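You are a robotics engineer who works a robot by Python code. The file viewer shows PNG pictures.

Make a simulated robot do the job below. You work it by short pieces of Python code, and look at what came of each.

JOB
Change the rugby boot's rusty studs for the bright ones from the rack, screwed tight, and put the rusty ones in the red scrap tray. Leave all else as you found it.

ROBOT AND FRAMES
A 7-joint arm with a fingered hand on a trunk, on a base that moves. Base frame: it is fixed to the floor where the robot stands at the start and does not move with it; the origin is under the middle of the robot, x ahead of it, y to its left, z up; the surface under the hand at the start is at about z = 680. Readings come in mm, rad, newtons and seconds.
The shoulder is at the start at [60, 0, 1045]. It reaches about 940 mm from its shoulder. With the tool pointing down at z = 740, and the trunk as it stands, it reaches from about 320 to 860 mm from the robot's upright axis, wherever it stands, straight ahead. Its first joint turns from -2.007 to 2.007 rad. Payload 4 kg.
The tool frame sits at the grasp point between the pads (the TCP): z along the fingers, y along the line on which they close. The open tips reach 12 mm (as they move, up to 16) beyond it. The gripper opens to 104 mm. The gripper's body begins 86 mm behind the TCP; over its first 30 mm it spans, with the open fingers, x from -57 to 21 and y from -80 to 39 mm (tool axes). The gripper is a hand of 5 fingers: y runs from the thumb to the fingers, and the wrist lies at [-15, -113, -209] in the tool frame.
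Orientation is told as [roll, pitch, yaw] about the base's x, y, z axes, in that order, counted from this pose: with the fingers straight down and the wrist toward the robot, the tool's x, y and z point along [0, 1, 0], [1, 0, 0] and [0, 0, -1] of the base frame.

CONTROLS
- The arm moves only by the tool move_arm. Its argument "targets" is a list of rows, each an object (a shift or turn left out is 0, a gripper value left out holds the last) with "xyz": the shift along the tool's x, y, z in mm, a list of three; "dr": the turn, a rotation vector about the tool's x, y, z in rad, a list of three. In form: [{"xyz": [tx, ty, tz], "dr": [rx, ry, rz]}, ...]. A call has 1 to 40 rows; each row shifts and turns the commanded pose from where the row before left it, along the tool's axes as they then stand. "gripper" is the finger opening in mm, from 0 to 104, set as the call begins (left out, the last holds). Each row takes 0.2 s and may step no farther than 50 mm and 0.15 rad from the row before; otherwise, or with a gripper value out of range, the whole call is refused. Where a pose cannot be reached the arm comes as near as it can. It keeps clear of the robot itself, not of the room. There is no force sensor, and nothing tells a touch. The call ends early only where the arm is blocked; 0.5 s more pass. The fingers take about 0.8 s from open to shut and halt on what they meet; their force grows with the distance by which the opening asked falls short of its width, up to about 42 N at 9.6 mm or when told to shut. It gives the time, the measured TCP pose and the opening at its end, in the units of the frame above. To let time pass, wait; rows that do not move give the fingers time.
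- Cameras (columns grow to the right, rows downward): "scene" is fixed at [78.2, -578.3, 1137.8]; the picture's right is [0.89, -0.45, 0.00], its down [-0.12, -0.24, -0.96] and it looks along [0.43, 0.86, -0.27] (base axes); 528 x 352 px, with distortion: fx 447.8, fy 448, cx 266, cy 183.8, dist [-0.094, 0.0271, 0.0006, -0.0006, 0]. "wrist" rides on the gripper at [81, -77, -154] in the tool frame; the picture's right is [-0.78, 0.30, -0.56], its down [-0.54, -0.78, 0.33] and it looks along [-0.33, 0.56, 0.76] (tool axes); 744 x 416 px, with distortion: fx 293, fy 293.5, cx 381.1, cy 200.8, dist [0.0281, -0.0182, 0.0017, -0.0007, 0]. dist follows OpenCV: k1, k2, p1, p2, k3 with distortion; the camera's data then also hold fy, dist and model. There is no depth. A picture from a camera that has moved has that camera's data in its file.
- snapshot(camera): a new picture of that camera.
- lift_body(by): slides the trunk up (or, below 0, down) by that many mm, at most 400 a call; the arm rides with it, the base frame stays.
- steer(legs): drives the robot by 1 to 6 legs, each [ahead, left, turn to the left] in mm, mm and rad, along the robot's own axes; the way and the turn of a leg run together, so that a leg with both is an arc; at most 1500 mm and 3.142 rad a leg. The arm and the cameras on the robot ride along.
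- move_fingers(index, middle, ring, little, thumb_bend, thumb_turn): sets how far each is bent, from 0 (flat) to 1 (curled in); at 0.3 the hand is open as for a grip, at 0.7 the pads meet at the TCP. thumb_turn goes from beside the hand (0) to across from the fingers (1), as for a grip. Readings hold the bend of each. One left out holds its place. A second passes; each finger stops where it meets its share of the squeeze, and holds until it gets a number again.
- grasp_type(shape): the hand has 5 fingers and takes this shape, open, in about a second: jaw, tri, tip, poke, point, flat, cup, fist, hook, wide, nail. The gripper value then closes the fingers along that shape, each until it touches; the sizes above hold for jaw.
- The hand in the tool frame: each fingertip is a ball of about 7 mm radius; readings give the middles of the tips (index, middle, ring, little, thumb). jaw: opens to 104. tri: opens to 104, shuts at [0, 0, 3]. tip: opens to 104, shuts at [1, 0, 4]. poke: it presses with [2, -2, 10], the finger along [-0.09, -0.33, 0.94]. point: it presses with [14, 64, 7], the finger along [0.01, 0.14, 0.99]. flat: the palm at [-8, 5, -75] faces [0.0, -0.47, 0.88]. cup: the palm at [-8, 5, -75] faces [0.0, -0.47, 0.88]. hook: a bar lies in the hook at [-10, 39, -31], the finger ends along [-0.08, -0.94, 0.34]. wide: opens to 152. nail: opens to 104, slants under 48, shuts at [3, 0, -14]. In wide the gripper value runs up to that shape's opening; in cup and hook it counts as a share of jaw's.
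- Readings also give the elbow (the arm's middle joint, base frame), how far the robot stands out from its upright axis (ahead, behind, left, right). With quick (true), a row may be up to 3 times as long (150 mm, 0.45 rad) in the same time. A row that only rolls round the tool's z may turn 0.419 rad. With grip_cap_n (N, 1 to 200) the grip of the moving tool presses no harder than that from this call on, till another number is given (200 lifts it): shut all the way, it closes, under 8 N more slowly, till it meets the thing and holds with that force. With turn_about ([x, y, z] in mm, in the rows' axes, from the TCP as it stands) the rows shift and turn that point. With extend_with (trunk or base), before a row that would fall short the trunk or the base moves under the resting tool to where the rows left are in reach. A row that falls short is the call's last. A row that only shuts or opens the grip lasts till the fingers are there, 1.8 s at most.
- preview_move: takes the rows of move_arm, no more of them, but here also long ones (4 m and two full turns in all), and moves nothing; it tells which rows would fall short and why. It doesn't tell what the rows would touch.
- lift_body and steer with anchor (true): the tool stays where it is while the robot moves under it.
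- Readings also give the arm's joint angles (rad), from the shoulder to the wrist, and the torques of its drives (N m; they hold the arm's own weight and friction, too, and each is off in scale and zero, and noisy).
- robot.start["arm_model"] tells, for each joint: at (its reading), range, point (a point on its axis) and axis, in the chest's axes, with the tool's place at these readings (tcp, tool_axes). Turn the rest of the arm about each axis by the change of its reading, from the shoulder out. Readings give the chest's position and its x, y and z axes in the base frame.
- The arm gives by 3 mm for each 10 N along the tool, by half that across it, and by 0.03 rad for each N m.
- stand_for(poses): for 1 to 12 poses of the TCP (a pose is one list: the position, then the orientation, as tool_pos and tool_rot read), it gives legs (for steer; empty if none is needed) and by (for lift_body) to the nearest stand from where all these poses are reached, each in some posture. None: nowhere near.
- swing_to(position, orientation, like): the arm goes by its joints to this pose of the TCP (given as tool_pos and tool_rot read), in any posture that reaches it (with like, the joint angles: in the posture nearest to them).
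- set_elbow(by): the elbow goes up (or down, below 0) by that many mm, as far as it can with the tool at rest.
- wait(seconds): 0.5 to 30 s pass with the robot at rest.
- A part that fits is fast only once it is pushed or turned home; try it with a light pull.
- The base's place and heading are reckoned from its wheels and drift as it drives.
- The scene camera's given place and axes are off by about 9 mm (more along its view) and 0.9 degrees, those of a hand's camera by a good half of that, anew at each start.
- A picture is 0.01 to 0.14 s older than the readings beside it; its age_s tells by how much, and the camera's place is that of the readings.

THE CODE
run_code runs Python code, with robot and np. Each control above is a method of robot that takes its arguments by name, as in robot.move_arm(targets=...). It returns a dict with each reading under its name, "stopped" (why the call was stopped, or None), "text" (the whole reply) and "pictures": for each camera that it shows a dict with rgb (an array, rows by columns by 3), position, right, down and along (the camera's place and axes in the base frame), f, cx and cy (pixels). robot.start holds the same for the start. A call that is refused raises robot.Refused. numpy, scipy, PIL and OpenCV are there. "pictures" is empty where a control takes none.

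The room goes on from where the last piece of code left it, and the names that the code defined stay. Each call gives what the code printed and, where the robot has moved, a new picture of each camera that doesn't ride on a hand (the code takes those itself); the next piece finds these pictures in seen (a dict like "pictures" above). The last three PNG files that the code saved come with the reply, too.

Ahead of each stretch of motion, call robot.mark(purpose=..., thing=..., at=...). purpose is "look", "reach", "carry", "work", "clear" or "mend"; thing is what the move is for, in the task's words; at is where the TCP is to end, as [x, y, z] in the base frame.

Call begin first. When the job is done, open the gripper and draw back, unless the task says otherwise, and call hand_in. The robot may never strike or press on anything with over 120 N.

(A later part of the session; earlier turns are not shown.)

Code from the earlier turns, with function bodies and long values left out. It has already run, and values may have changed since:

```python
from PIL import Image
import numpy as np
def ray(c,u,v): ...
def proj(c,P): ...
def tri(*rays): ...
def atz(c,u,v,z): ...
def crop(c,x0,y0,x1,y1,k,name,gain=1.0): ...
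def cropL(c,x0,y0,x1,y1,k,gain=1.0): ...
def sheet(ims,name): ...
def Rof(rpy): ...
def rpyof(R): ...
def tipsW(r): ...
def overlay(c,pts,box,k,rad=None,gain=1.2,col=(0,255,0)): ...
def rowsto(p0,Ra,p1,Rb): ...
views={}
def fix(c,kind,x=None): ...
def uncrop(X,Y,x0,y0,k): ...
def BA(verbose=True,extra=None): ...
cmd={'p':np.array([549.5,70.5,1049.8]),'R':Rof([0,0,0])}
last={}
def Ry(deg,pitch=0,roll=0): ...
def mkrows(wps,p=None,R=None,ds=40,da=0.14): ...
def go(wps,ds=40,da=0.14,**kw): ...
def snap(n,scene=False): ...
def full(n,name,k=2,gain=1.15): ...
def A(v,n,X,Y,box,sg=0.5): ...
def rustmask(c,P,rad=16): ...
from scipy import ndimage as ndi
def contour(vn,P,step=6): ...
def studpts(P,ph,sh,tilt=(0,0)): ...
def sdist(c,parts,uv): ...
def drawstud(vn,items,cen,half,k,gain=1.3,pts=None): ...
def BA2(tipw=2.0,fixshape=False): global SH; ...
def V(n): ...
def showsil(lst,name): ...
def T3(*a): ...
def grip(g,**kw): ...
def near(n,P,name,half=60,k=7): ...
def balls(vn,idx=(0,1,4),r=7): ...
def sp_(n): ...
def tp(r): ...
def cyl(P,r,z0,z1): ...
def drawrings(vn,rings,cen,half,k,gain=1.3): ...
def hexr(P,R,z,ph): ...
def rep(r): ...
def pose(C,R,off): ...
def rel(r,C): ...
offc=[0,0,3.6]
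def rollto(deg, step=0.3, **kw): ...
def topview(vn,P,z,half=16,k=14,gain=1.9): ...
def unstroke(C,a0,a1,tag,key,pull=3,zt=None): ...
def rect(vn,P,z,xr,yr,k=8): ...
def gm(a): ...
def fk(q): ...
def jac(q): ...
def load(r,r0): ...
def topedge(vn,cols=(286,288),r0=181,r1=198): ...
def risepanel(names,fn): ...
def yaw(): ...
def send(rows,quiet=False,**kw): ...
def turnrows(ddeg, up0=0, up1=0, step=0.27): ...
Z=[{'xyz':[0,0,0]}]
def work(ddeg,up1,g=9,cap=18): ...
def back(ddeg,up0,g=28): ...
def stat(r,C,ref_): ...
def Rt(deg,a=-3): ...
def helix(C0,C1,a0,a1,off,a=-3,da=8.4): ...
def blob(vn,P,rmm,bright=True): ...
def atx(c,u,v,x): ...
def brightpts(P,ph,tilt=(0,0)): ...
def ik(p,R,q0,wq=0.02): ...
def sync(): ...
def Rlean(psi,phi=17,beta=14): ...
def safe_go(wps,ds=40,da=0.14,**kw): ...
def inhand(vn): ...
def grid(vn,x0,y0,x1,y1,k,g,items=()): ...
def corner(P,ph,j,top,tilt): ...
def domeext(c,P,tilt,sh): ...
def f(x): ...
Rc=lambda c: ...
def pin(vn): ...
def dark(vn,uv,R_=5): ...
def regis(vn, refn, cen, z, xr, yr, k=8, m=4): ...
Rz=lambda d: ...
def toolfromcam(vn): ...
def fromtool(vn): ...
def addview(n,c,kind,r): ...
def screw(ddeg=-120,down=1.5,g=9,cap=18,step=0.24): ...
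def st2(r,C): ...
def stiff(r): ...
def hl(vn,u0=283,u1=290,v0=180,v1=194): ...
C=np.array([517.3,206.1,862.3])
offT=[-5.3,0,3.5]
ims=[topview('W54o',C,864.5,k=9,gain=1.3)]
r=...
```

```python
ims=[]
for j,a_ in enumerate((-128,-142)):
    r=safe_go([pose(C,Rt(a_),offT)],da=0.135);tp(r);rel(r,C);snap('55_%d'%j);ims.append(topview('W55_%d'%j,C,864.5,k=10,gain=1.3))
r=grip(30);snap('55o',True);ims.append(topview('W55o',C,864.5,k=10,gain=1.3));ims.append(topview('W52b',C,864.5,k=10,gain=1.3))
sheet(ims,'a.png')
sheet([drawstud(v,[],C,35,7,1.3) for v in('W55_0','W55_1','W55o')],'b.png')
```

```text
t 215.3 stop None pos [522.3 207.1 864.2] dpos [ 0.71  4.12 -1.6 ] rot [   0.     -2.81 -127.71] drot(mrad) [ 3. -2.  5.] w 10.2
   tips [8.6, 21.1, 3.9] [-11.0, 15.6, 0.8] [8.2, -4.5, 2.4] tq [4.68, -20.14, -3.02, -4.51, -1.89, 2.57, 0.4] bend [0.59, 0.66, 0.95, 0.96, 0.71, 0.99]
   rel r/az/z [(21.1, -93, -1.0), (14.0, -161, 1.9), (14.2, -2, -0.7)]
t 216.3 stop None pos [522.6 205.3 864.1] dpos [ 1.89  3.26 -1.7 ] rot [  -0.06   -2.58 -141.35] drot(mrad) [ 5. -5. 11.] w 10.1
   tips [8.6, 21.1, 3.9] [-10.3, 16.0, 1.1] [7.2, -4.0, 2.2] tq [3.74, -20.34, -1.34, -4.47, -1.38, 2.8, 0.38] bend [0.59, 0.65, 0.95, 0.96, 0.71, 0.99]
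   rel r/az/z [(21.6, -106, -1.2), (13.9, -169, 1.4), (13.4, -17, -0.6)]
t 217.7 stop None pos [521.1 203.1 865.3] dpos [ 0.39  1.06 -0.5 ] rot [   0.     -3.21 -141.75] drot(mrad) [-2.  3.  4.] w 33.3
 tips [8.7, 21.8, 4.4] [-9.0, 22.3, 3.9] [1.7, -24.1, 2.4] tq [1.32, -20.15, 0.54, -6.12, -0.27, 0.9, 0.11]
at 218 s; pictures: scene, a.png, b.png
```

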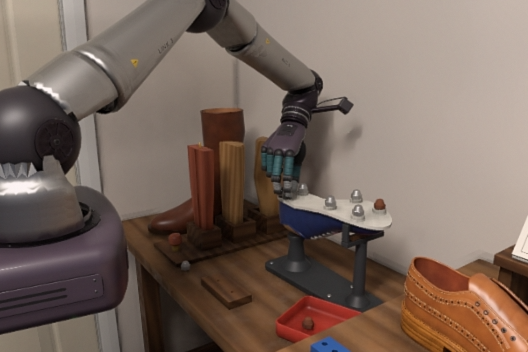

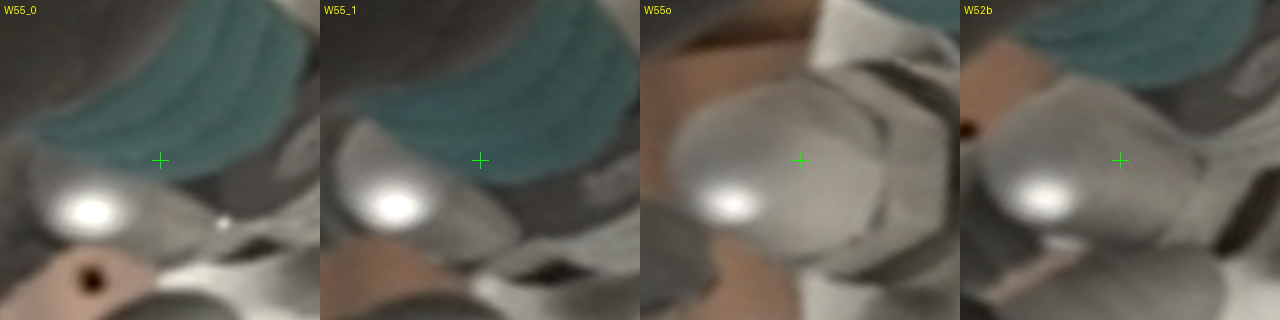

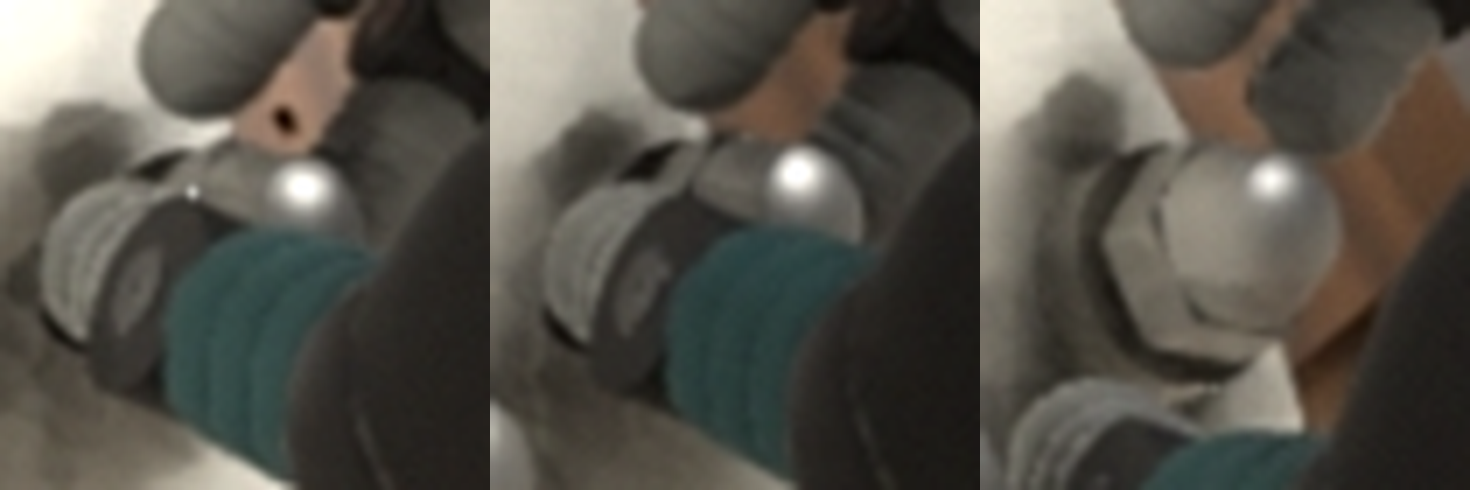

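```python
def tighten(C,a0,a1,tag,zt,offT=offT,mid=0.8,th=0.77,steps=3):
    r=safe_go(helix(C,C,yaw(),a0,offT),da=0.149);snap(tag+'o',True);ims=[topview('W'+tag+'o',C,zt,k=9,gain=1.3)];im2=[drawstud('W'+tag+'o',[],C,28,6,1.3)]
    r=robot.move_fingers(middle=mid,thumb_bend=th);rep(r);tp(r);rel(r,C);snap(tag+'a');im2.append(drawstud('W'+tag+'a',[],C,28,6,1.3))
    for j,a_ in enumerate(np.linspace(a0,a1,steps+1)[1:]):
        r=safe_go(helix(C,C,yaw(),a_,offT),da=0.149);tp(r);rel(r,C);snap(tag+'_%d'%j);ims.append(topview('W'+tag+'_%d'%j,C,zt,k=9,gain=1.3));im2.append(drawstud('W'+tag+'_%d'%j,[],C,28,6,1.3))
    sheet(ims,'a.png');sheet(im2,'b.png')
tighten(C,-56,-140,'56',864.5)
print(hl('S56o'))
```

```text
t 220.5 stop None pos [519.2 211.2 863.4] dpos [-2.39  1.98 -2.4 ] rot [  0.11  -2.86 -55.81] drot(mrad) [ 3. -0.  3.] w 32.5
t 221.8 stop None pos [521.4 204.  863. ] dpos [-0.19 -5.22 -2.8 ] rot [ -0.17  -3.09 -56.09] drot(mrad) [-3.  2. -2.] w 6.6
   tips [9.3, 29.6, 4.1] [-10.6, 8.0, -0.3] [5.0, 27.9, -16.9] tq [-3.5, -18.59, 4.81, -8.0, -0.13, -0.94, 0.23] bend [0.52, 0.71, 0.95, 0.96, 0.92, 1.0]
   rel r/az/z [(35.7, -37, -1.8), (14.6, -91, 1.5), (31.8, -43, 19.1)]
t 224.0 stop None pos [520.2 202.5 862.4] dpos [-2.35 -4.34 -3.4 ] rot [ -0.34  -3.44 -84.  ] drot(mrad) [-8.  5. -0.] w 6.9
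   tips [9.3, 29.6, 4.1] [-11.6, 5.8, -0.3] [4.1, 28.5, -17.1] tq [-1.19, -20.95, 2.03, -10.69, -0.87, -1.1, 0.35] bend [0.52, 0.72, 0.95, 0.96, 0.93, 1.0]
   rel r/az/z [(35.7, -65, -2.3), (13.3, -127, 0.8), (32.0, -72, 18.9)]
t 225.2 stop None pos [518.7 204.1 862.8] dpos [-3.58 -0.18 -3.  ] rot [  -0.34   -3.38 -111.73] drot(mrad) [-4.  8.  4.] w 6.9
   tips [9.3, 29.6, 4.1] [-11.6, 5.8, -0.3] [4.1, 28.5, -17.1] tq [1.1, -22.65, -0.49, -11.08, -1.38, -1.15, 0.38] bend [0.52, 0.72, 0.95, 0.96, 0.93, 1.0]
   rel r/az/z [(33.1, -92, -1.9), (11.9, -165, 1.2), (29.5, -99, 19.2)]
t 226.6 stop None pos [517.1 204.4 863.3] dpos [-3.75  2.24 -2.5 ] rot [  -0.4    -3.5  -139.63] drot(mrad) [-0. 11.  6.] w 6.9
   tips [9.3, 29.6, 4.1] [-11.6, 5.8, -0.3] [4.1, 28.5, -17.1] tq [3.48, -23.49, -1.99, -10.41, -1.61, -0.41, 0.35] bend [0.52, 0.72, 0.95, 0.96, 0.93, 1.0]
   rel r/az/z [(32.8, -121, -1.4), (12.6, 164, 1.7), (29.2, -129, 19.8)]
186.63
at 227 s; pictures: scene, a.png, b.png
```

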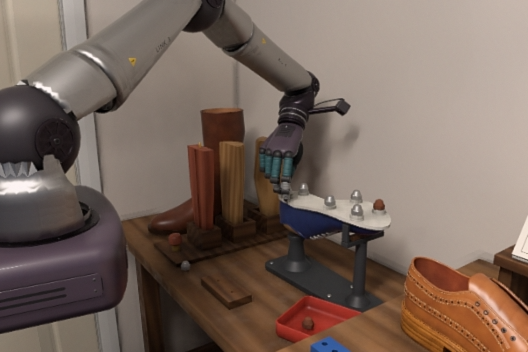

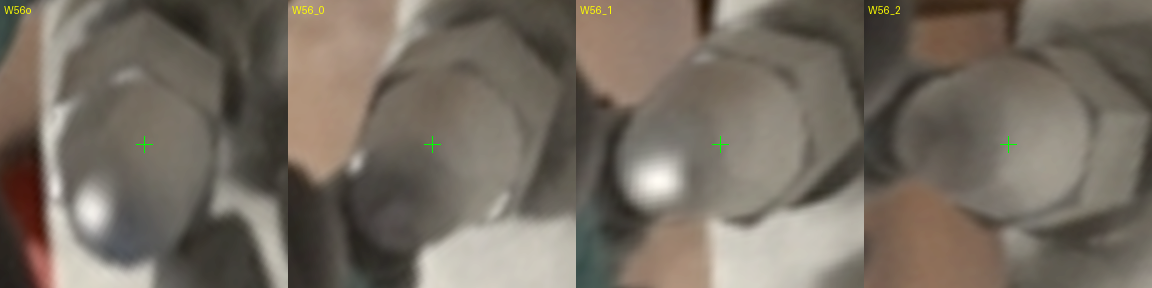

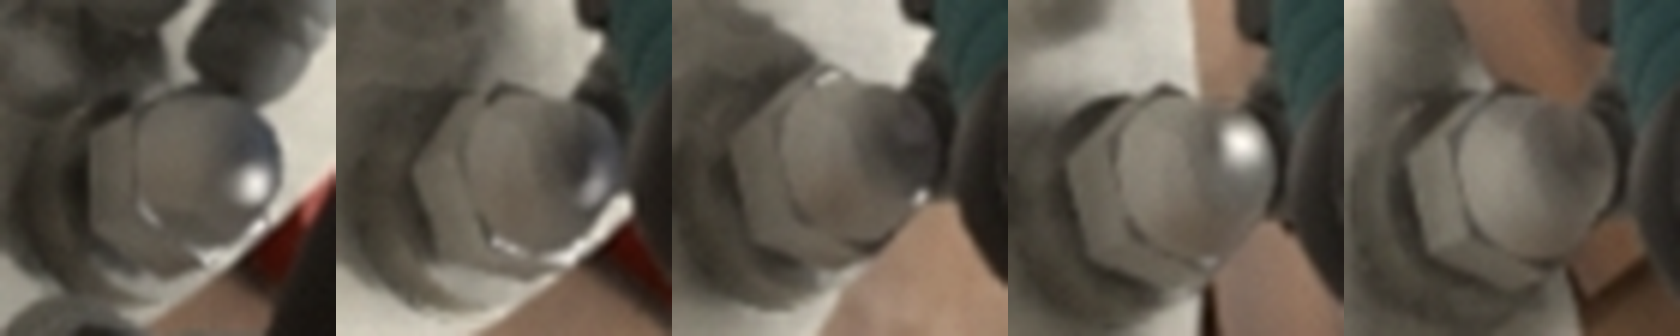

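```python
robot.mark(purpose='mend',thing='grip the bright heel stud anew after the thumb slipped',at=[519,208,866])
r=robot.move_fingers(middle=0.57);rep(r)
r=safe_go([pose(C+[0,0,24],Rt(-134),offT)],ds=12)
r=safe_go([pose(C+[0,0,24],Rt(-90),[-3,0,3.5])],gripper=30);tp(r);snap('57',True)
def hexfit(vn,P,zt,R_=10.4,show=True,k=12,h=8):
    # best turn and shift of a hexagonal prism's visible edges against the picture's gradients
    c=V(vn);g=np.log(c['rgb'].astype(np.float32).mean(2)+10);gy,gx=np.gradient(ndi.gaussian_filter(g,0.6));best=[]
    az=np.arctan2(*(c['position']-P)[1::-1]);t_=np.linspace(.12,.88,7)
    for ph in np.radians(np.arange(0,60,1.5)):
        pts=[];dirs=[]
        for j in range(6):
            a0,a1=ph+j*np.pi/3,ph+(j+1)*np.pi/3;facing=np.cos((a0+a1)/2-az)
            for z,ok in((zt,facing>-0.45),(zt-h,facing>0.1)):
                if ok:
                    e=proj(c,np.array([[P[0]+R_*np.cos(a),P[1]+R_*np.sin(a),z] for a in(a0,a1)]));d=e[1]-e[0];pts.append(e[0]+t_[:,None]*d);dirs+=[np.array([-d[1],d[0]])/np.linalg.norm(d)]*7
        pts=np.vstack(pts);dirs=np.array(dirs);sh=np.array([(a,b) for a in np.arange(-3.5,3.6,.5) for b in np.arange(-3.5,3.6,.5)])
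        Q=(pts[None]+sh[:,None]).reshape(-1,2)[:,::-1].T
        s_=np.sqrt(np.abs(ndi.map_coordinates(gx,Q,order=1).reshape(len(sh),-1)*dirs[:,0]+ndi.map_coordinates(gy,Q,order=1).reshape(len(sh),-1)*dirs[:,1])).mean(1)
        best.append((s_.max(),np.degrees(ph),sh[s_.argmax()]))
    b=max(best,key=lambda t:t[0]);return round(b[1],1),b[2].tolist(),round(b[0],3)
for vn in('W3','W47','W49a','W50a','W51a','W52a','W53a','W54o','W55o','W56o','W56a','W56_0','W56_1','W56_2','W57'):print(vn,hexfit(vn,C,864.5))
print('neighbour',[hexfit(vn,np.array([560.5,211.5,0]),864.5)[0] for vn in('W3','W13','W27','W57','W2')])
sheet([topview('W57',C,864.5,k=14,gain=1.3),topview('W57',np.array([560.5,211.5,0]),864.5,k=14,gain=1.3),drawstud('S57',[],C+[20,3,3],22,11,1.3)],'a.png')
```

```text
t 227.7 stop None pos [521.2 203.5 864.3] dpos [ 0.35  1.34 -1.5 ] rot [  -0.29   -3.09 -139.97] drot(mrad) [3. 4. 0.] w 7.3
t 228.9 stop None pos [520.4 203.7 888.2] dpos [-0.84  1.15 -1.6 ] rot [   0.     -3.09 -134.07] drot(mrad) [-1.  1. -1.] w 7.3
t 230.5 stop None pos [518.5 207.  889.7] dpos [-1.8   0.72 -0.1 ] rot [ -0.4   -2.92 -89.84] drot(mrad) [1. 7. 2.] w 27.8
   tips [8.7, 21.4, 3.6] [-9.1, 21.3, 3.9] [0.2, -22.5, 3.0] tq [0.82, -18.43, 0.5, -5.88, -0.8, 0.59, 0.1] bend [0.58, 0.58, 0.95, 0.96, 0.6, 1.0]
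W3 (np.float64(12.0), [-1.5, 0.5], np.float64(0.323))
W47 (np.float64(22.5), [0.0, 3.0], np.float64(0.281))
W49a (np.float64(24.0), [-1.5, -2.5], np.float64(0.333))
W50a (np.float64(25.5), [-3.0, -0.5], np.float64(0.351))
W51a (np.float64(58.5), [-3.5, 1.0], np.float64(0.323))
W52a (np.float64(58.5), [0.0, -0.5], np.float64(0.365))
W53a (np.float64(1.5), [0.5, 1.0], np.float64(0.361))
W54o (np.float64(48.0), [0.5, 0.5], np.float64(0.366))
W55o (np.float64(27.0), [-0.5, -1.0], np.float64(0.407))
W56o (np.float64(27.0), [3.0, 2.0], np.float64(0.338))
W56a (np.float64(48.0), [1.5, 1.0], np.float64(0.33))
W56_0 (np.float64(12.0), [-0.5, -1.5], np.float64(0.311))
W56_1 (np.float64(33.0), [-1.0, 0.0], np.float64(0.308))
W56_2 (np.float64(9.0), [0.0, 0.0], np.float64(0.315))
W57 (np.float64(46.5), [0.0, -2.0], np.float64(0.32))
neighbour [np.float64(51.0), np.float64(52.5), np.float64(4.5), np.float64(10.5), np.float64(13.5)]
at 231 s; pictures: scene, a.png
```

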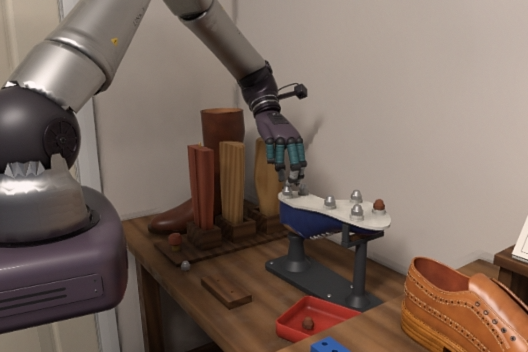

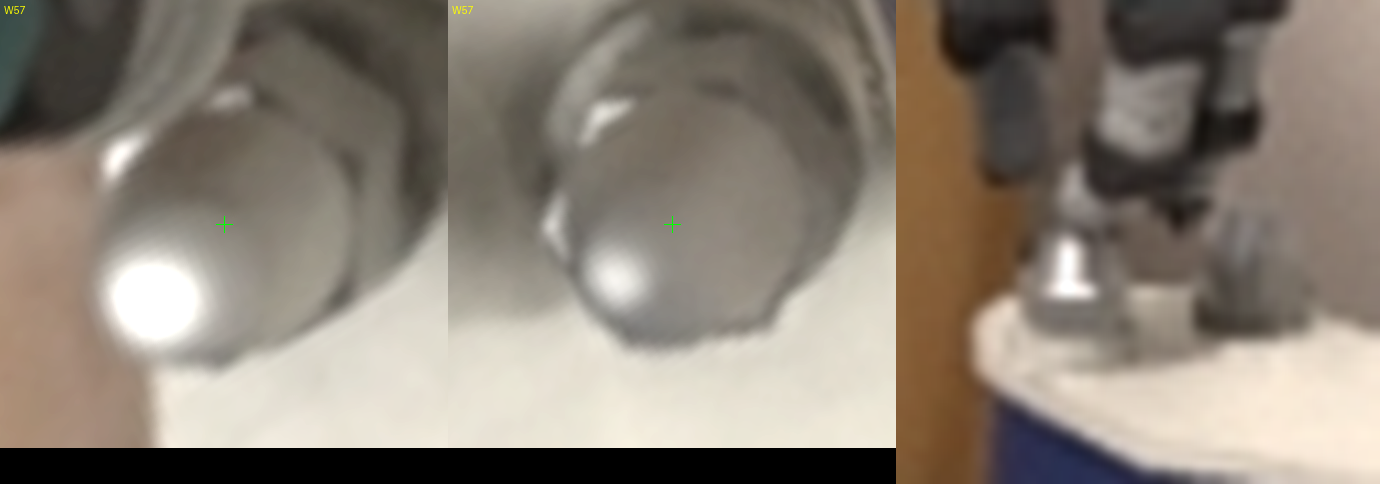

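```python
robot.mark(purpose='work',thing='screw the bright stud into the heel',at=[517.2,206.1,866])
C=np.array([517.2,206.1,862.8])
r=safe_go([pose(C+[0,0,14],Ry(-45),offc),pose(C,Ry(-35),offc)+(7,)],da=0.149);snap('58o',True);print(hl('S58o'))
def screw2(tag,ddeg,C,zt,g=9,cap=20):
    send(Z,quiet=True,gripper=g,grip_cap_n=cap);snap(tag+'a')
    r=send(turnrows(ddeg,-1.0,0,0.24),quiet=True);st2(r,C);snap(tag+'b')
    return [topview('W'+tag+'a',C,zt,k=12,gain=1.3),topview('W'+tag+'b',C,zt,k=12,gain=1.3)]
ims=screw2('58',-102,C,864.5);r=back(102,1.0);snap('59o',True);print(hl('S59o'));ims.append(topview('W59o',C,864.5,k=12,gain=1.3))
sheet([topview('W58o',C,864.5,k=12,gain=1.3)]+ims,'a.png')
```

```text
t 232.7 stop None pos [517.1 205.  866. ] dpos [-0.1 -1.1 -0.4] rot [ -0.11   0.   -34.84] drot(mrad) [-2.  1.  3.] w 27.8
186.7
t 236.2 d [ 0.8 -0.6 -2.3] dyaw -3 w 12.8 x [9.3, -9.2, 1.5] y [12.9, 14.1, -12.4] z [-2.7 -3.1 -3. ] j7 2.871
186.53
at 239 s; pictures: scene, a.png
```

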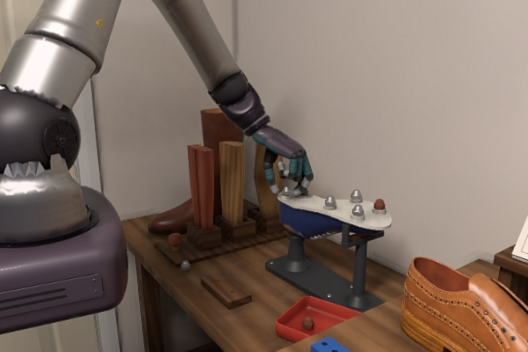

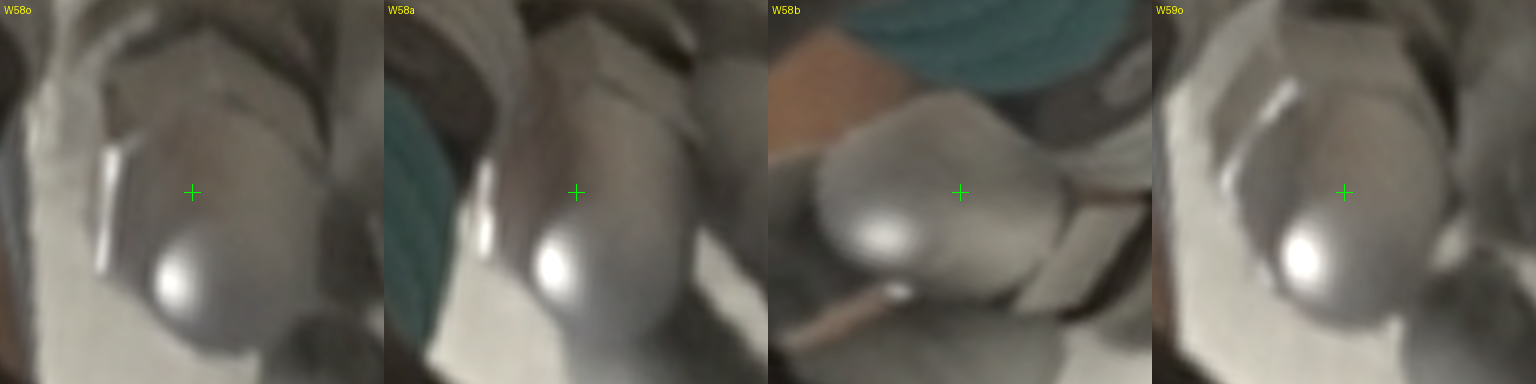

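```python
for vn in ('S0','S2','S16','S21b','S24b','S28b','S29b','S49a','S50a','S51a','S52a','S53a','S56o','S57','S58o','S59o'):
    a=views[vn]['c']['rgb'].astype(float)[189:201,284:287,1].mean(1)
    print(vn.ljust(5),a.round(0).astype(int).tolist())
sheet([cropL(views[v]['c'],277,181,296,202,14,1.3) for v in('S0','S29b','S49a','S51a','S53a','S59o')],'a.png')
```

```text
S0    [69, 67, 66, 58, 56, 53, 75, 140, 151, 147, 157, 158]
S2    [66, 65, 64, 57, 55, 52, 74, 140, 151, 147, 156, 159]
S16   [52, 55, 55, 51, 51, 51, 91, 143, 147, 146, 162, 156]
S21b  [57, 57, 54, 53, 52, 54, 87, 141, 145, 145, 158, 153]
S24b  [55, 56, 54, 55, 52, 56, 95, 145, 147, 142, 146, 149]
S28b  [54, 53, 52, 49, 45, 60, 102, 149, 152, 148, 151, 148]
S29b  [53, 55, 53, 54, 50, 56, 88, 148, 155, 152, 158, 156]
S49a  [157, 164, 142, 98, 92, 82, 90, 132, 141, 143, 149, 144]
S50a  [157, 156, 138, 96, 91, 79, 84, 127, 135, 142, 149, 145]
S51a  [160, 160, 121, 93, 89, 80, 79, 131, 147, 148, 151, 144]
S52a  [162, 161, 127, 92, 89, 84, 84, 129, 145, 143, 149, 146]
S53a  [160, 160, 120, 91, 90, 83, 80, 129, 144, 143, 154, 152]
S56o  [121, 130, 146, 94, 84, 78, 66, 117, 144, 144, 144, 139]
S57   [151, 157, 163, 101, 87, 87, 110, 148, 152, 147, 158, 155]
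S58o  [132, 140, 151, 94, 84, 84, 108, 148, 153, 149, 152, 148]
S59o  [150, 155, 139, 97, 91, 89, 79, 130, 148, 145, 150, 143]
at 239 s; pictures: a.png
```

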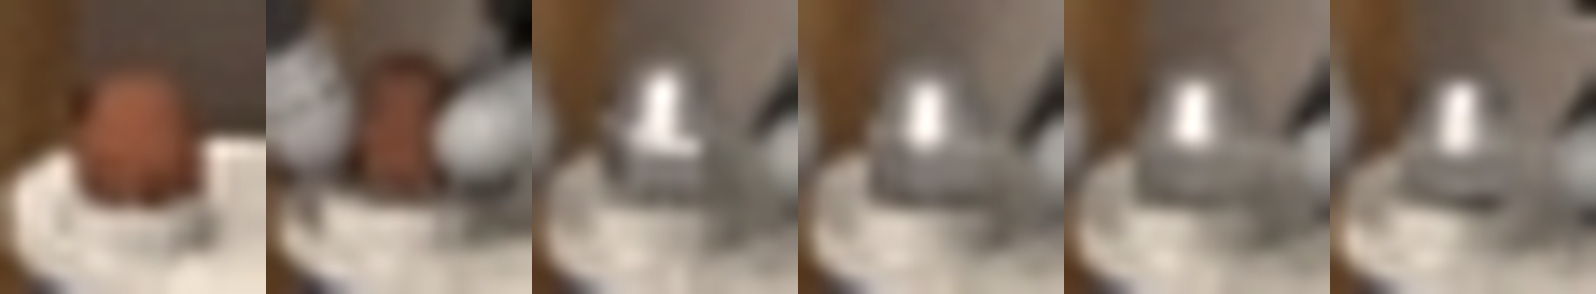

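```python
def screw3(tag,ddeg,C,zt,g=9,cap=20):
    r=send(Z+turnrows(-28,-1.0,0,0.2),quiet=True,gripper=g,grip_cap_n=cap);st2(r,C);snap(tag+'m');ims=[topview('W'+tag+'o',C,zt,k=11,gain=1.3),topview('W'+tag+'m',C,zt,k=11,gain=1.3)]
    if stiff(r)>2.5:return ims,True
    r=send(turnrows(ddeg+28,0,0,0.24),quiet=True);st2(r,C);snap(tag+'b');ims.append(topview('W'+tag+'b',C,zt,k=11,gain=1.3))
    return ims,False
print(yaw())
ims,stop=screw3('59',-108,C,864.5);print(stop)
sheet(ims,'a.png')
```

```text
-35.000000000000014
t 241.1 d [1.1 0.5 0.1] dyaw 3 w 13.1 x [9.0, -8.9, 0.6] y [10.2, 15.0, -13.0] z [-0.6 -1.2  0.5] j7 2.152
t 242.9 d [ 1.4 -2.5 -1.5] dyaw 4 w 12.2 x [9.2, -7.4, 2.5] y [8.7, 15.4, -12.4] z [-1.6 -2.3 -1.2] j7 2.932
False
at 243 s; pictures: scene, a.png
```

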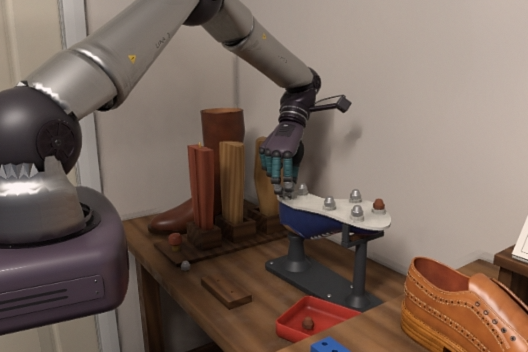

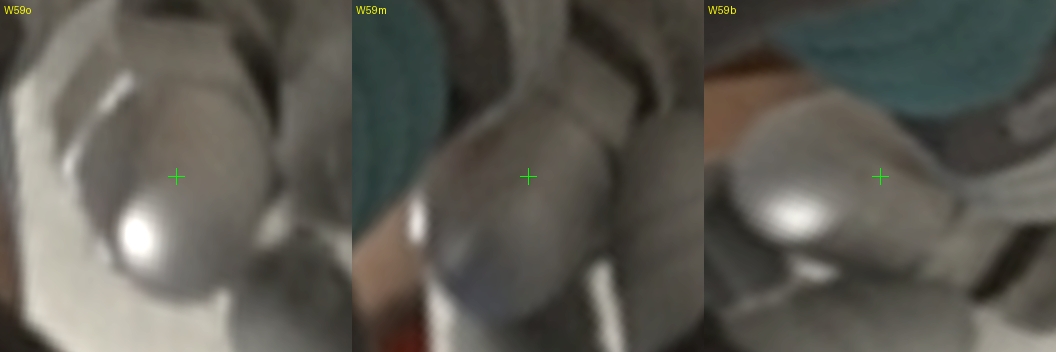

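```python
def stack(rows,name):
    W=max(sum(i.width for i in r_) for r_ in rows);o=Image.new('RGB',(W,sum(r_[0].height for r_ in rows)));y=0
    for r_ in rows:
        x=0
        for i_ in r_:o.paste(i_,(x,y));x+=i_.width
        y+=r_[0].height
    o.save(name)
rows_=[]
for n in(60,61):
    r=back(-28-yaw(),1.0);snap('%do'%n,True);print(hl('S%do'%n))
    ims,stop=screw3(str(n),-115,C,864.5);rows_.append(ims)
    if stop:break
stack(rows_,'a.png');print(stop)
```

```text
186.67
t 247.6 d [-0.2  0.  -0.7] dyaw 4 w 11.3 x [8.8, -9.5, 0.1] y [9.4, 15.1, -12.8] z [-2.2 -1.3 -1.1] j7 2.091
t 250.6 d [ 0.8 -0.7 -0.7] dyaw -2 w 11.9 x [8.8, -8.5, 1.0] y [10.9, 14.7, -12.0] z [-2.  -1.9 -0.1] j7 2.934
187.16
t 255.5 d [ 1.4  2.1 -0.4] dyaw 0 w 13.6 x [8.3, -8.9, 0.0] y [10.0, 15.2, -12.3] z [ 0.2 -1.7  0.9] j7 2.093
t 257.6 d [ 1.2 -1.3 -1. ] dyaw 5 w 12.9 x [8.9, -6.3, -0.2] y [10.1, 15.5, -12.7] z [-0.8 -2.  -0.2] j7 2.925
False
at 258 s; pictures: scene, a.png
```

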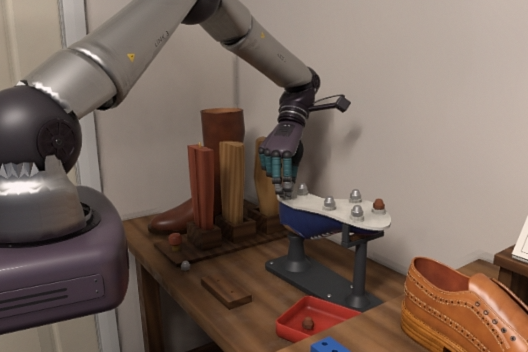

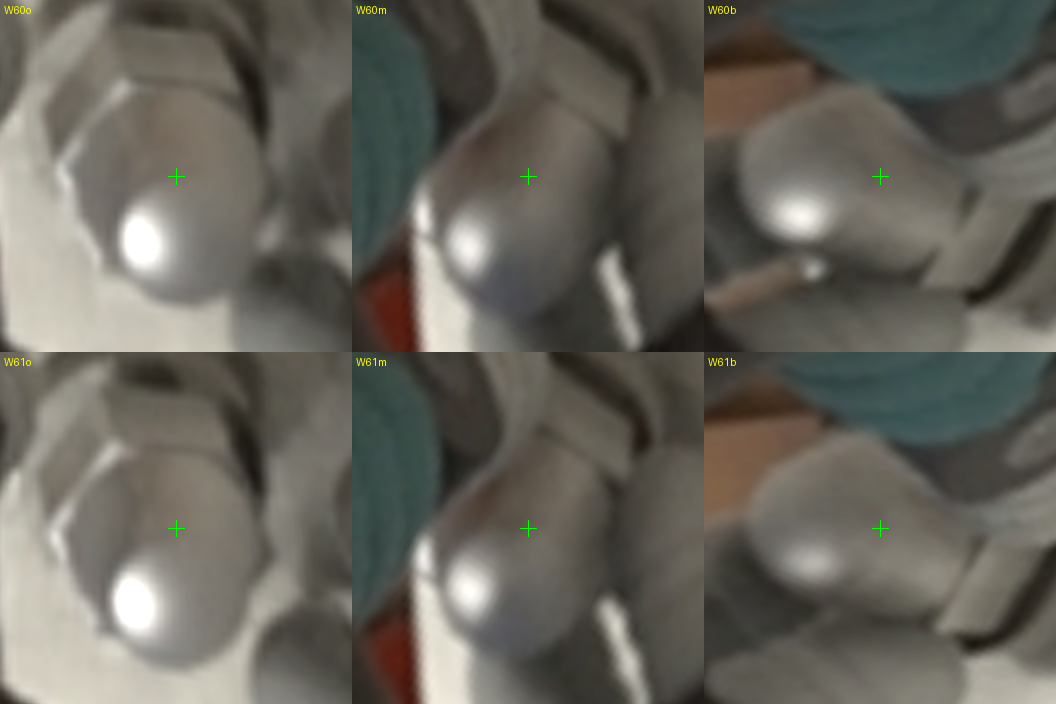

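```python
rows_=[]
for n in(62,63):
    r=back(-28-yaw(),1.0);snap('%do'%n,True);print(hl('S%do'%n))
    ims,stop=screw3(str(n),-115,C,864.5);rows_.append(ims)
    if stop or abs(stiff(last['r']))>2.5:break
stack(rows_,'a.png');print(stop)
```

```text
187.34
t 262.2 d [ 0.9  3.2 -1.2] dyaw 5 w 12.2 x [9.6, -8.2, 0.9] y [9.7, 14.3, -13.0] z [-1.8 -2.9  0.1] j7 2.086
t 264.9 d [ 0.9 -1.2 -0.9] dyaw -3 w 11.5 x [9.2, -9.2, 0.6] y [11.5, 13.7, -13.0] z [-1.8 -2.2 -1.6] j7 2.932
187.3
t 269.8 d [ 1.2  1.4 -0.7] dyaw 4 w 12.8 x [8.1, -9.4, -1.3] y [9.9, 15.4, -11.3] z [-1.2 -1.3 -0.2] j7 2.084
t 272.7 d [ 2.8 -4.5 -1. ] dyaw 2 w 10.1 x [7.7, -9.1, 8.7] y [7.2, 13.1, -2.7] z [-0.4 -3.1  2.9] j7 2.918
False
at 273 s; pictures: scene, a.png
```

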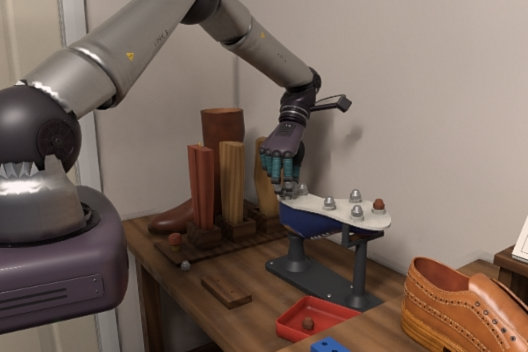

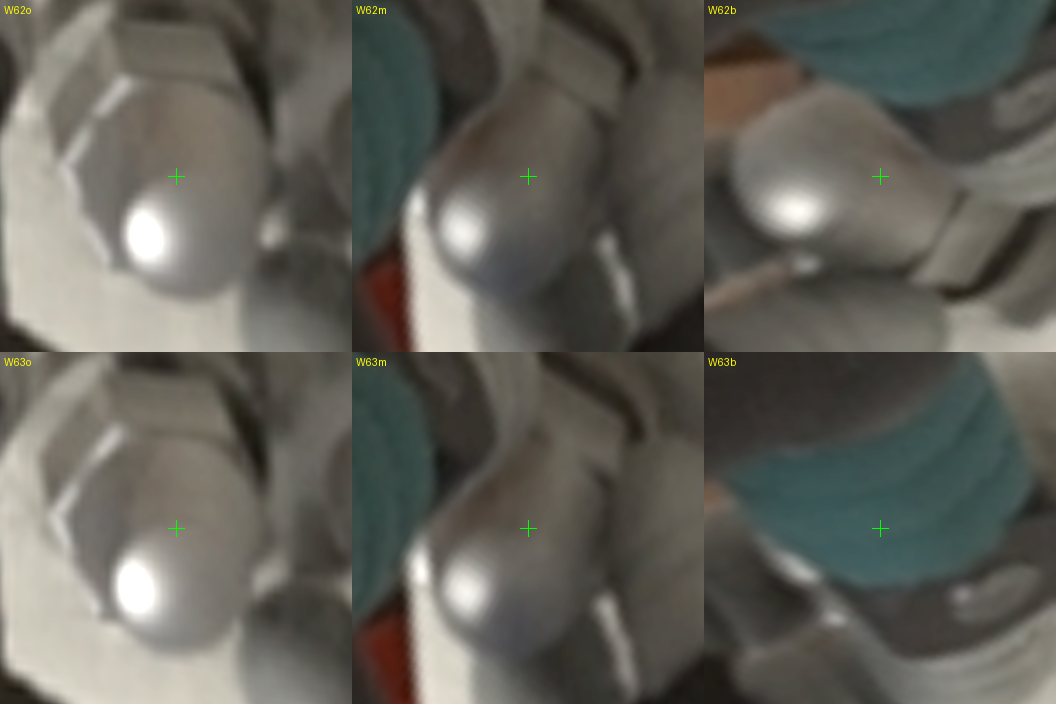

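```python
r=back(-60-yaw(),1.0,g=30);snap('64o',True);print(hl('S64o'),hexfit('W64o',C,864.3))
sheet([topview('W64o',C,864.3,k=18,gain=1.3),drawstud('W64o',[],C,36,8,1.3)],'a.png')
```

```text
181.73 (np.float64(28.5), [-1.5, -1.5], np.float64(0.327))
at 275 s; pictures: scene, a.png
```

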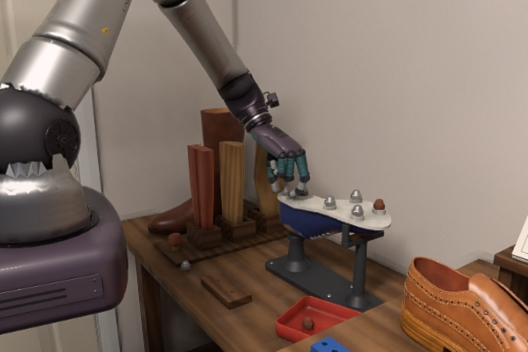

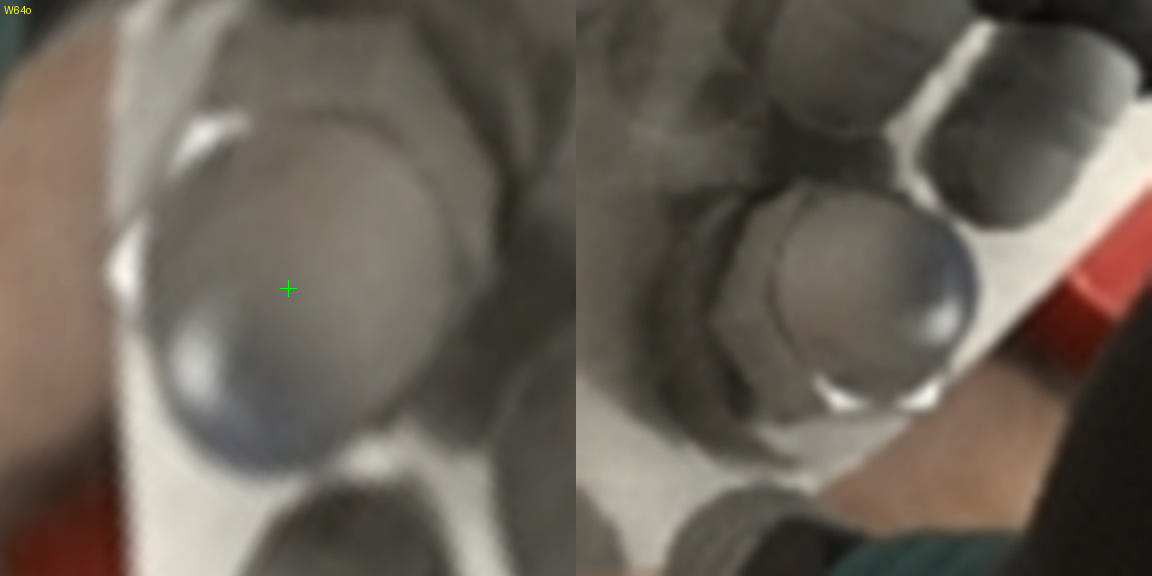

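```python
robot.mark(purpose='work',thing='tighten the bright stud at the heel',at=[520,206,866])
def tighten(C,a0,a1,tag,zt,offT,mid=0.78,th=0.74,step=12):
    r=safe_go(helix(C,C,yaw(),a0,offT) if abs(yaw()-a0)>1 else [pose(C,Rt(a0),offT)],da=0.149,grip_cap_n=200);snap(tag+'o',True);ims=[topview('W'+tag+'o',C,zt,k=9,gain=1.3)];im2=[drawstud('W'+tag+'o',[],C,24,6,1.3)]
    r=robot.move_fingers(middle=mid,thumb_bend=th);rep(r);tp(r);rel(r,C);snap(tag+'a');im2.append(drawstud('W'+tag+'a',[],C,24,6,1.3));ims.append(topview('W'+tag+'a',C,zt,k=9,gain=1.3))
    for j,a_ in enumerate(np.arange(a0-step,a1-.1,-step)):
        if r['fingertips'][4][1]>3:print('thumb past');break
        r=safe_go(helix(C,C,yaw(),a_,offT),da=0.149);tp(r);rel(r,C);snap(tag+'_%d'%j);ims.append(topview('W'+tag+'_%d'%j,C,zt,k=9,gain=1.3));im2.append(drawstud('W'+tag+'_%d'%j,[],C,24,6,1.3))
    stack([ims,im2],'a.png')
C=np.array([517.5,206.1,862.5])
tighten(C,-91,-127,'64',864.3,[-2.8,0,3.5])
```

```text
t 276.5 stop None pos [520.  207.6 865.5] dpos [-0.3   1.37 -0.5 ] rot [  0.17  -2.98 -90.87] drot(mrad) [ 0. -3.  2.] w 29.9
t 277.8 stop None pos [519.7 214.6 863.6] dpos [-0.6   8.37 -2.4 ] rot [  0.06  -2.46 -90.36] drot(mrad) [ 9. -1. 11.] w 12.7
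   tips [9.8, 23.3, 4.3] [-9.5, -5.3, -9.8] [1.9, -3.5, 2.6] tq [7.29, -17.27, -5.85, -2.95, -2.68, 2.53, 0.35] bend [0.58, 0.77, 0.95, 0.96, 0.71, 1.0]
   rel r/az/z [(19.1, -52, -2.2), (16.0, 117, 10.7), (12.6, 71, -1.6)]
t 278.9 stop None pos [520.  214.5 863.8] dpos [-0.27  8.85 -2.2 ] rot [   0.06   -2.35 -102.22] drot(mrad) [11. -3. 14.] w 13.7
   tips [9.5, 22.3, 4.8] [-8.6, -8.8, -13.1] [2.0, -5.5, 2.7] tq [8.3, -17.24, -6.71, -3.0, -3.18, 2.52, 0.56] bend [0.57, 0.79, 0.95, 0.96, 0.7, 1.0]
   rel r/az/z [(17.1, -66, -2.6), (19.7, 102, 14.0), (14.4, 67, -1.6)]
t 279.8 stop None pos [519.8 214.2 864. ] dpos [-0.32  9.12 -2.  ] rot [  -0.29   -2.41 -114.53] drot(mrad) [11.  0.  8.] w 14.0
   tips [9.0, 23.4, 5.8] [-8.6, -8.8, -13.1] [2.0, -5.5, 2.7] tq [8.79, -17.53, -6.43, -2.41, -3.59, 2.85, 0.68] bend [0.57, 0.79, 0.95, 0.96, 0.7, 1.0]
   rel r/az/z [(17.1, -88, -3.4), (20.2, 94, 14.3), (13.7, 62, -1.4)]
t 280.6 stop None pos [523.  211.4 866.7] dpos [3.15 6.84 0.7 ] rot [  -0.11   -2.23 -126.57] drot(mrad) [12. -6.  7.] w 11.0
   tips [8.8, 21.1, 4.2] [-7.8, -10.6, -14.4] [4.2, -3.1, 2.6] tq [4.67, -17.69, -2.58, -1.55, -1.43, 3.61, 0.35] bend [0.59, 0.8, 0.95, 0.96, 0.7, 1.0]
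   rel r/az/z [(17.0, -90, 0.8), (19.8, 73, 18.2), (11.9, 26, 1.5)]
at 281 s; pictures: scene, a.png
```

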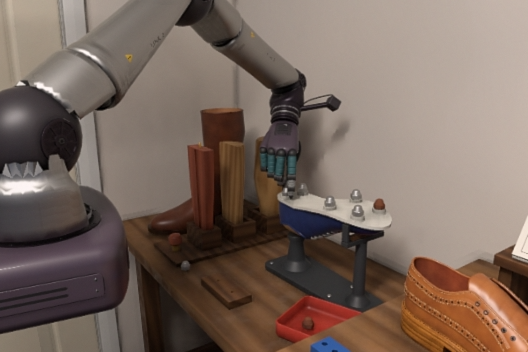

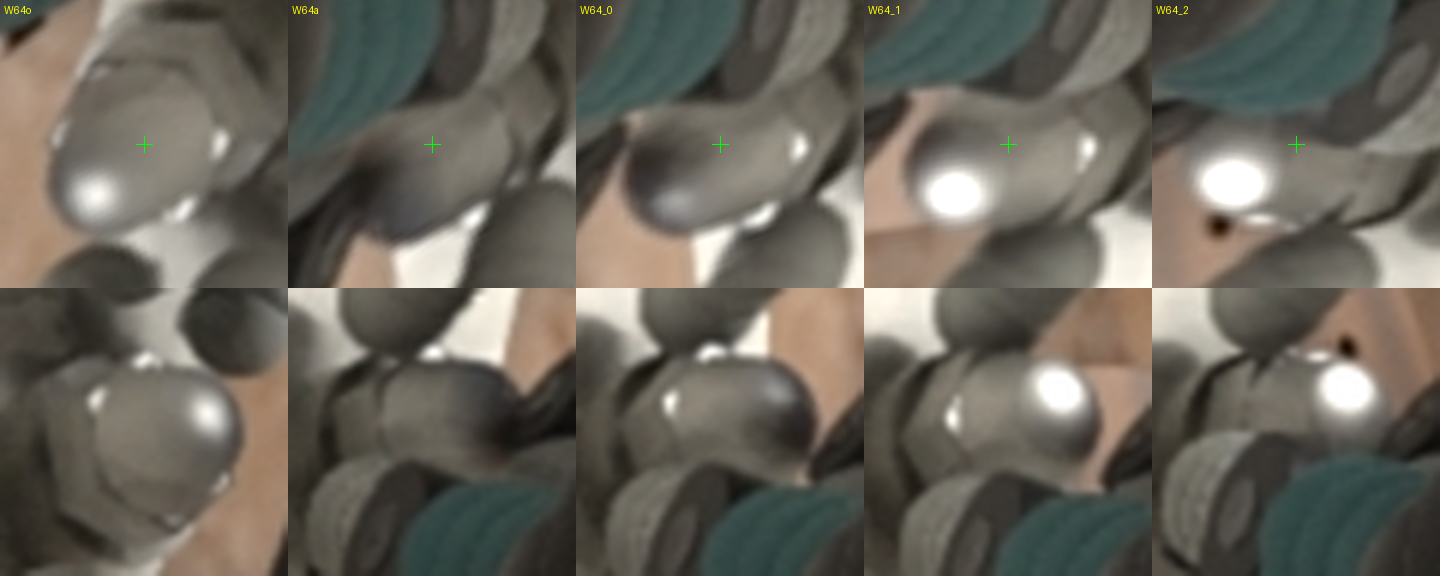

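```python
robot.mark(purpose='mend',thing='grip the bright heel stud anew after the middle finger slipped',at=[522,207,866])
r=robot.move_fingers(thumb_bend=0.57);rep(r)
r=safe_go([pose(C+[0,0,24],Rt(-120),[-3,0,3.5])],ds=12)
r=safe_go([pose(C+[0,0,22],Rt(-82),[-5.5,0,3.5])],gripper=30);tp(r);snap('65',True)
sheet([topview('W65',C,864.3,k=18,gain=1.3),drawstud('W65',[],C,36,8,1.3)],'a.png')
```

```text
t 281.8 stop None pos [518.7 206.1 865.2] dpos [-1.15  1.54 -0.8 ] rot [  -0.06   -2.75 -126.91] drot(mrad) [ 4. -2.  2.] w 34.2
t 283.0 stop None pos [518.6 205.2 889.7] dpos [-1.59  0.44 -0.3 ] rot [  -0.29   -2.98 -120.15] drot(mrad) [ 3.  4. -3.] w 33.8
t 284.6 stop None pos [523.  208.5 887.2] dpos [ 0.08  1.45 -0.8 ] rot [ -0.17  -2.98 -82.16] drot(mrad) [-0.  3. -3.] w 29.0
   tips [9.6, 21.6, 4.0] [-9.0, 22.2, 4.3] [-0.1, -22.4, 2.4] tq [1.04, -17.32, -0.03, -5.63, -0.85, 0.55, 0.09] bend [0.58, 0.58, 0.95, 0.96, 0.59, 1.0]
at 285 s; pictures: scene, a.png
```

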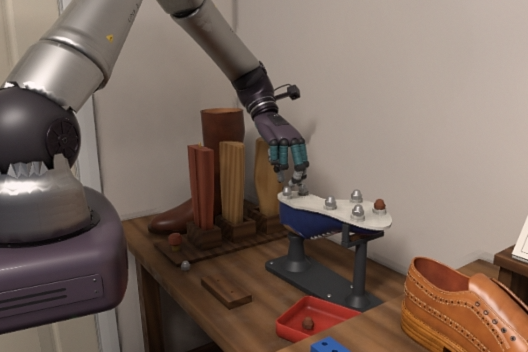

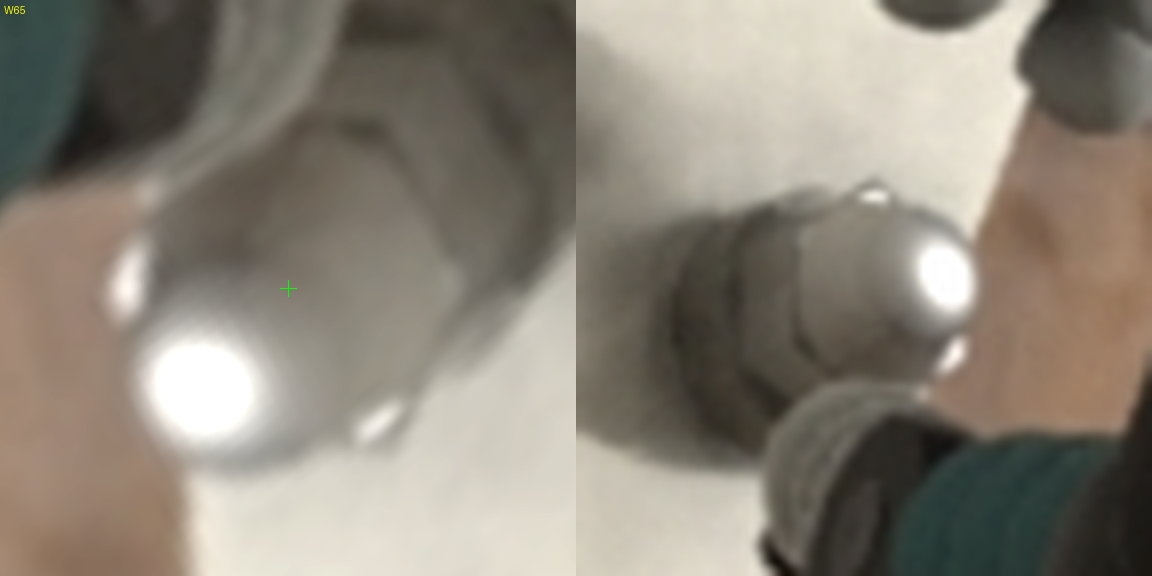

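```python
robot.mark(purpose='work',thing='tighten the bright stud at the heel',at=[522,207,866])
C=np.array([517.5,205.6,862.4]);offT=[-5.3,0,3.5]
r=safe_go([pose(C,Rt(-82),offT)],ds=10);snap('66o')
r=robot.move_fingers(middle=0.72,thumb_bend=0.70);rep(r);tp(r);rel(r,C);snap('66a')
ims=[topview('W66o',C,864.3,k=9,gain=1.3),topview('W66a',C,864.3,k=9,gain=1.3)];im2=[drawstud(v,[],C,24,6,1.3) for v in('W66o','W66a')]
for j,a_ in enumerate((-97,-112,-127)):
    T=r['fingertips']
    if T[4][1]>2 or T[1][1]<0:print('past');break
    r=safe_go(helix(C,C,yaw(),a_,offT),da=0.149);tp(r);rel(r,C);snap('66_%d'%j);ims.append(topview('W66_%d'%j,C,864.3,k=9,gain=1.3));im2.append(drawstud('W66_%d'%j,[],C,24,6,1.3))
stack([ims,im2],'a.png')
```

```text
t 285.8 stop None pos [523.6 206.8 865.3] dpos [ 0.88  0.28 -0.6 ] rot [ -0.11  -2.98 -81.82] drot(mrad) [0. 2. 3.] w 29.0
t 287.3 stop None pos [521.8 209.3 866. ] dpos [-0.92  2.78  0.1 ] rot [ -0.46  -3.15 -81.88] drot(mrad) [-4.  8.  2.] w 18.3
   tips [9.6, 21.6, 4.0] [-8.4, 16.1, 6.3] [0.7, -9.8, 4.3] tq [2.51, -17.35, -1.32, -5.99, -1.32, 0.5, 0.26] bend [0.58, 0.62, 0.95, 0.96, 0.7, 1.0]
   rel r/az/z [(23.6, -44, 0.7), (13.9, -97, -1.7), (13.7, 75, -1.2)]
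t 288.4 stop None pos [523.3 207.9 865.5] dpos [ 0.52  2.76 -0.4 ] rot [ -0.23  -3.09 -96.54] drot(mrad) [-1.  4.  8.] w 19.4
   tips [9.6, 21.6, 4.0] [-7.4, 18.2, 4.7] [-6.9, -8.4, 1.6] tq [3.48, -17.71, -1.7, -4.07, -0.98, 1.94, 0.15] bend [0.58, 0.6, 0.95, 0.96, 0.69, 1.0]
   rel r/az/z [(24.1, -58, 0.2), (15.6, -104, -0.6), (11.3, 91, 1.1)]
t 289.4 stop None pos [525.3 207.1 866. ] dpos [2.82 3.32 0.1 ] rot [   0.23   -3.09 -111.27] drot(mrad) [-3. -3. 13.] w 20.3
   tips [9.6, 21.6, 4.0] [-6.9, 18.9, 6.1] [-9.7, -6.9, 1.5] tq [2.54, -18.12, -0.88, -3.42, -0.29, 2.57, 0.15] bend [0.58, 0.59, 0.95, 0.96, 0.71, 1.0]
   rel r/az/z [(24.0, -68, 0.8), (15.0, -112, -1.5), (11.4, 84, 1.7)]
t 290.3 stop None pos [517.3 203.1 867.8] dpos [-4.54  0.54  1.9 ] rot [  -0.06   -3.32 -126.85] drot(mrad) [-4.  4.  3.] w 13.1
   tips [9.6, 21.6, 4.0] [-9.0, 8.1, 3.4] [-11.3, 3.2, -2.6] tq [2.57, -20.13, -0.88, -8.73, -1.17, -1.72, 0.3] bend [0.58, 0.7, 0.95, 0.96, 0.76, 1.0]
   rel r/az/z [(26.3, -102, 2.6), (12.9, -163, 2.5), (11.2, 171, 8.2)]
at 290 s; pictures: scene, a.png
```

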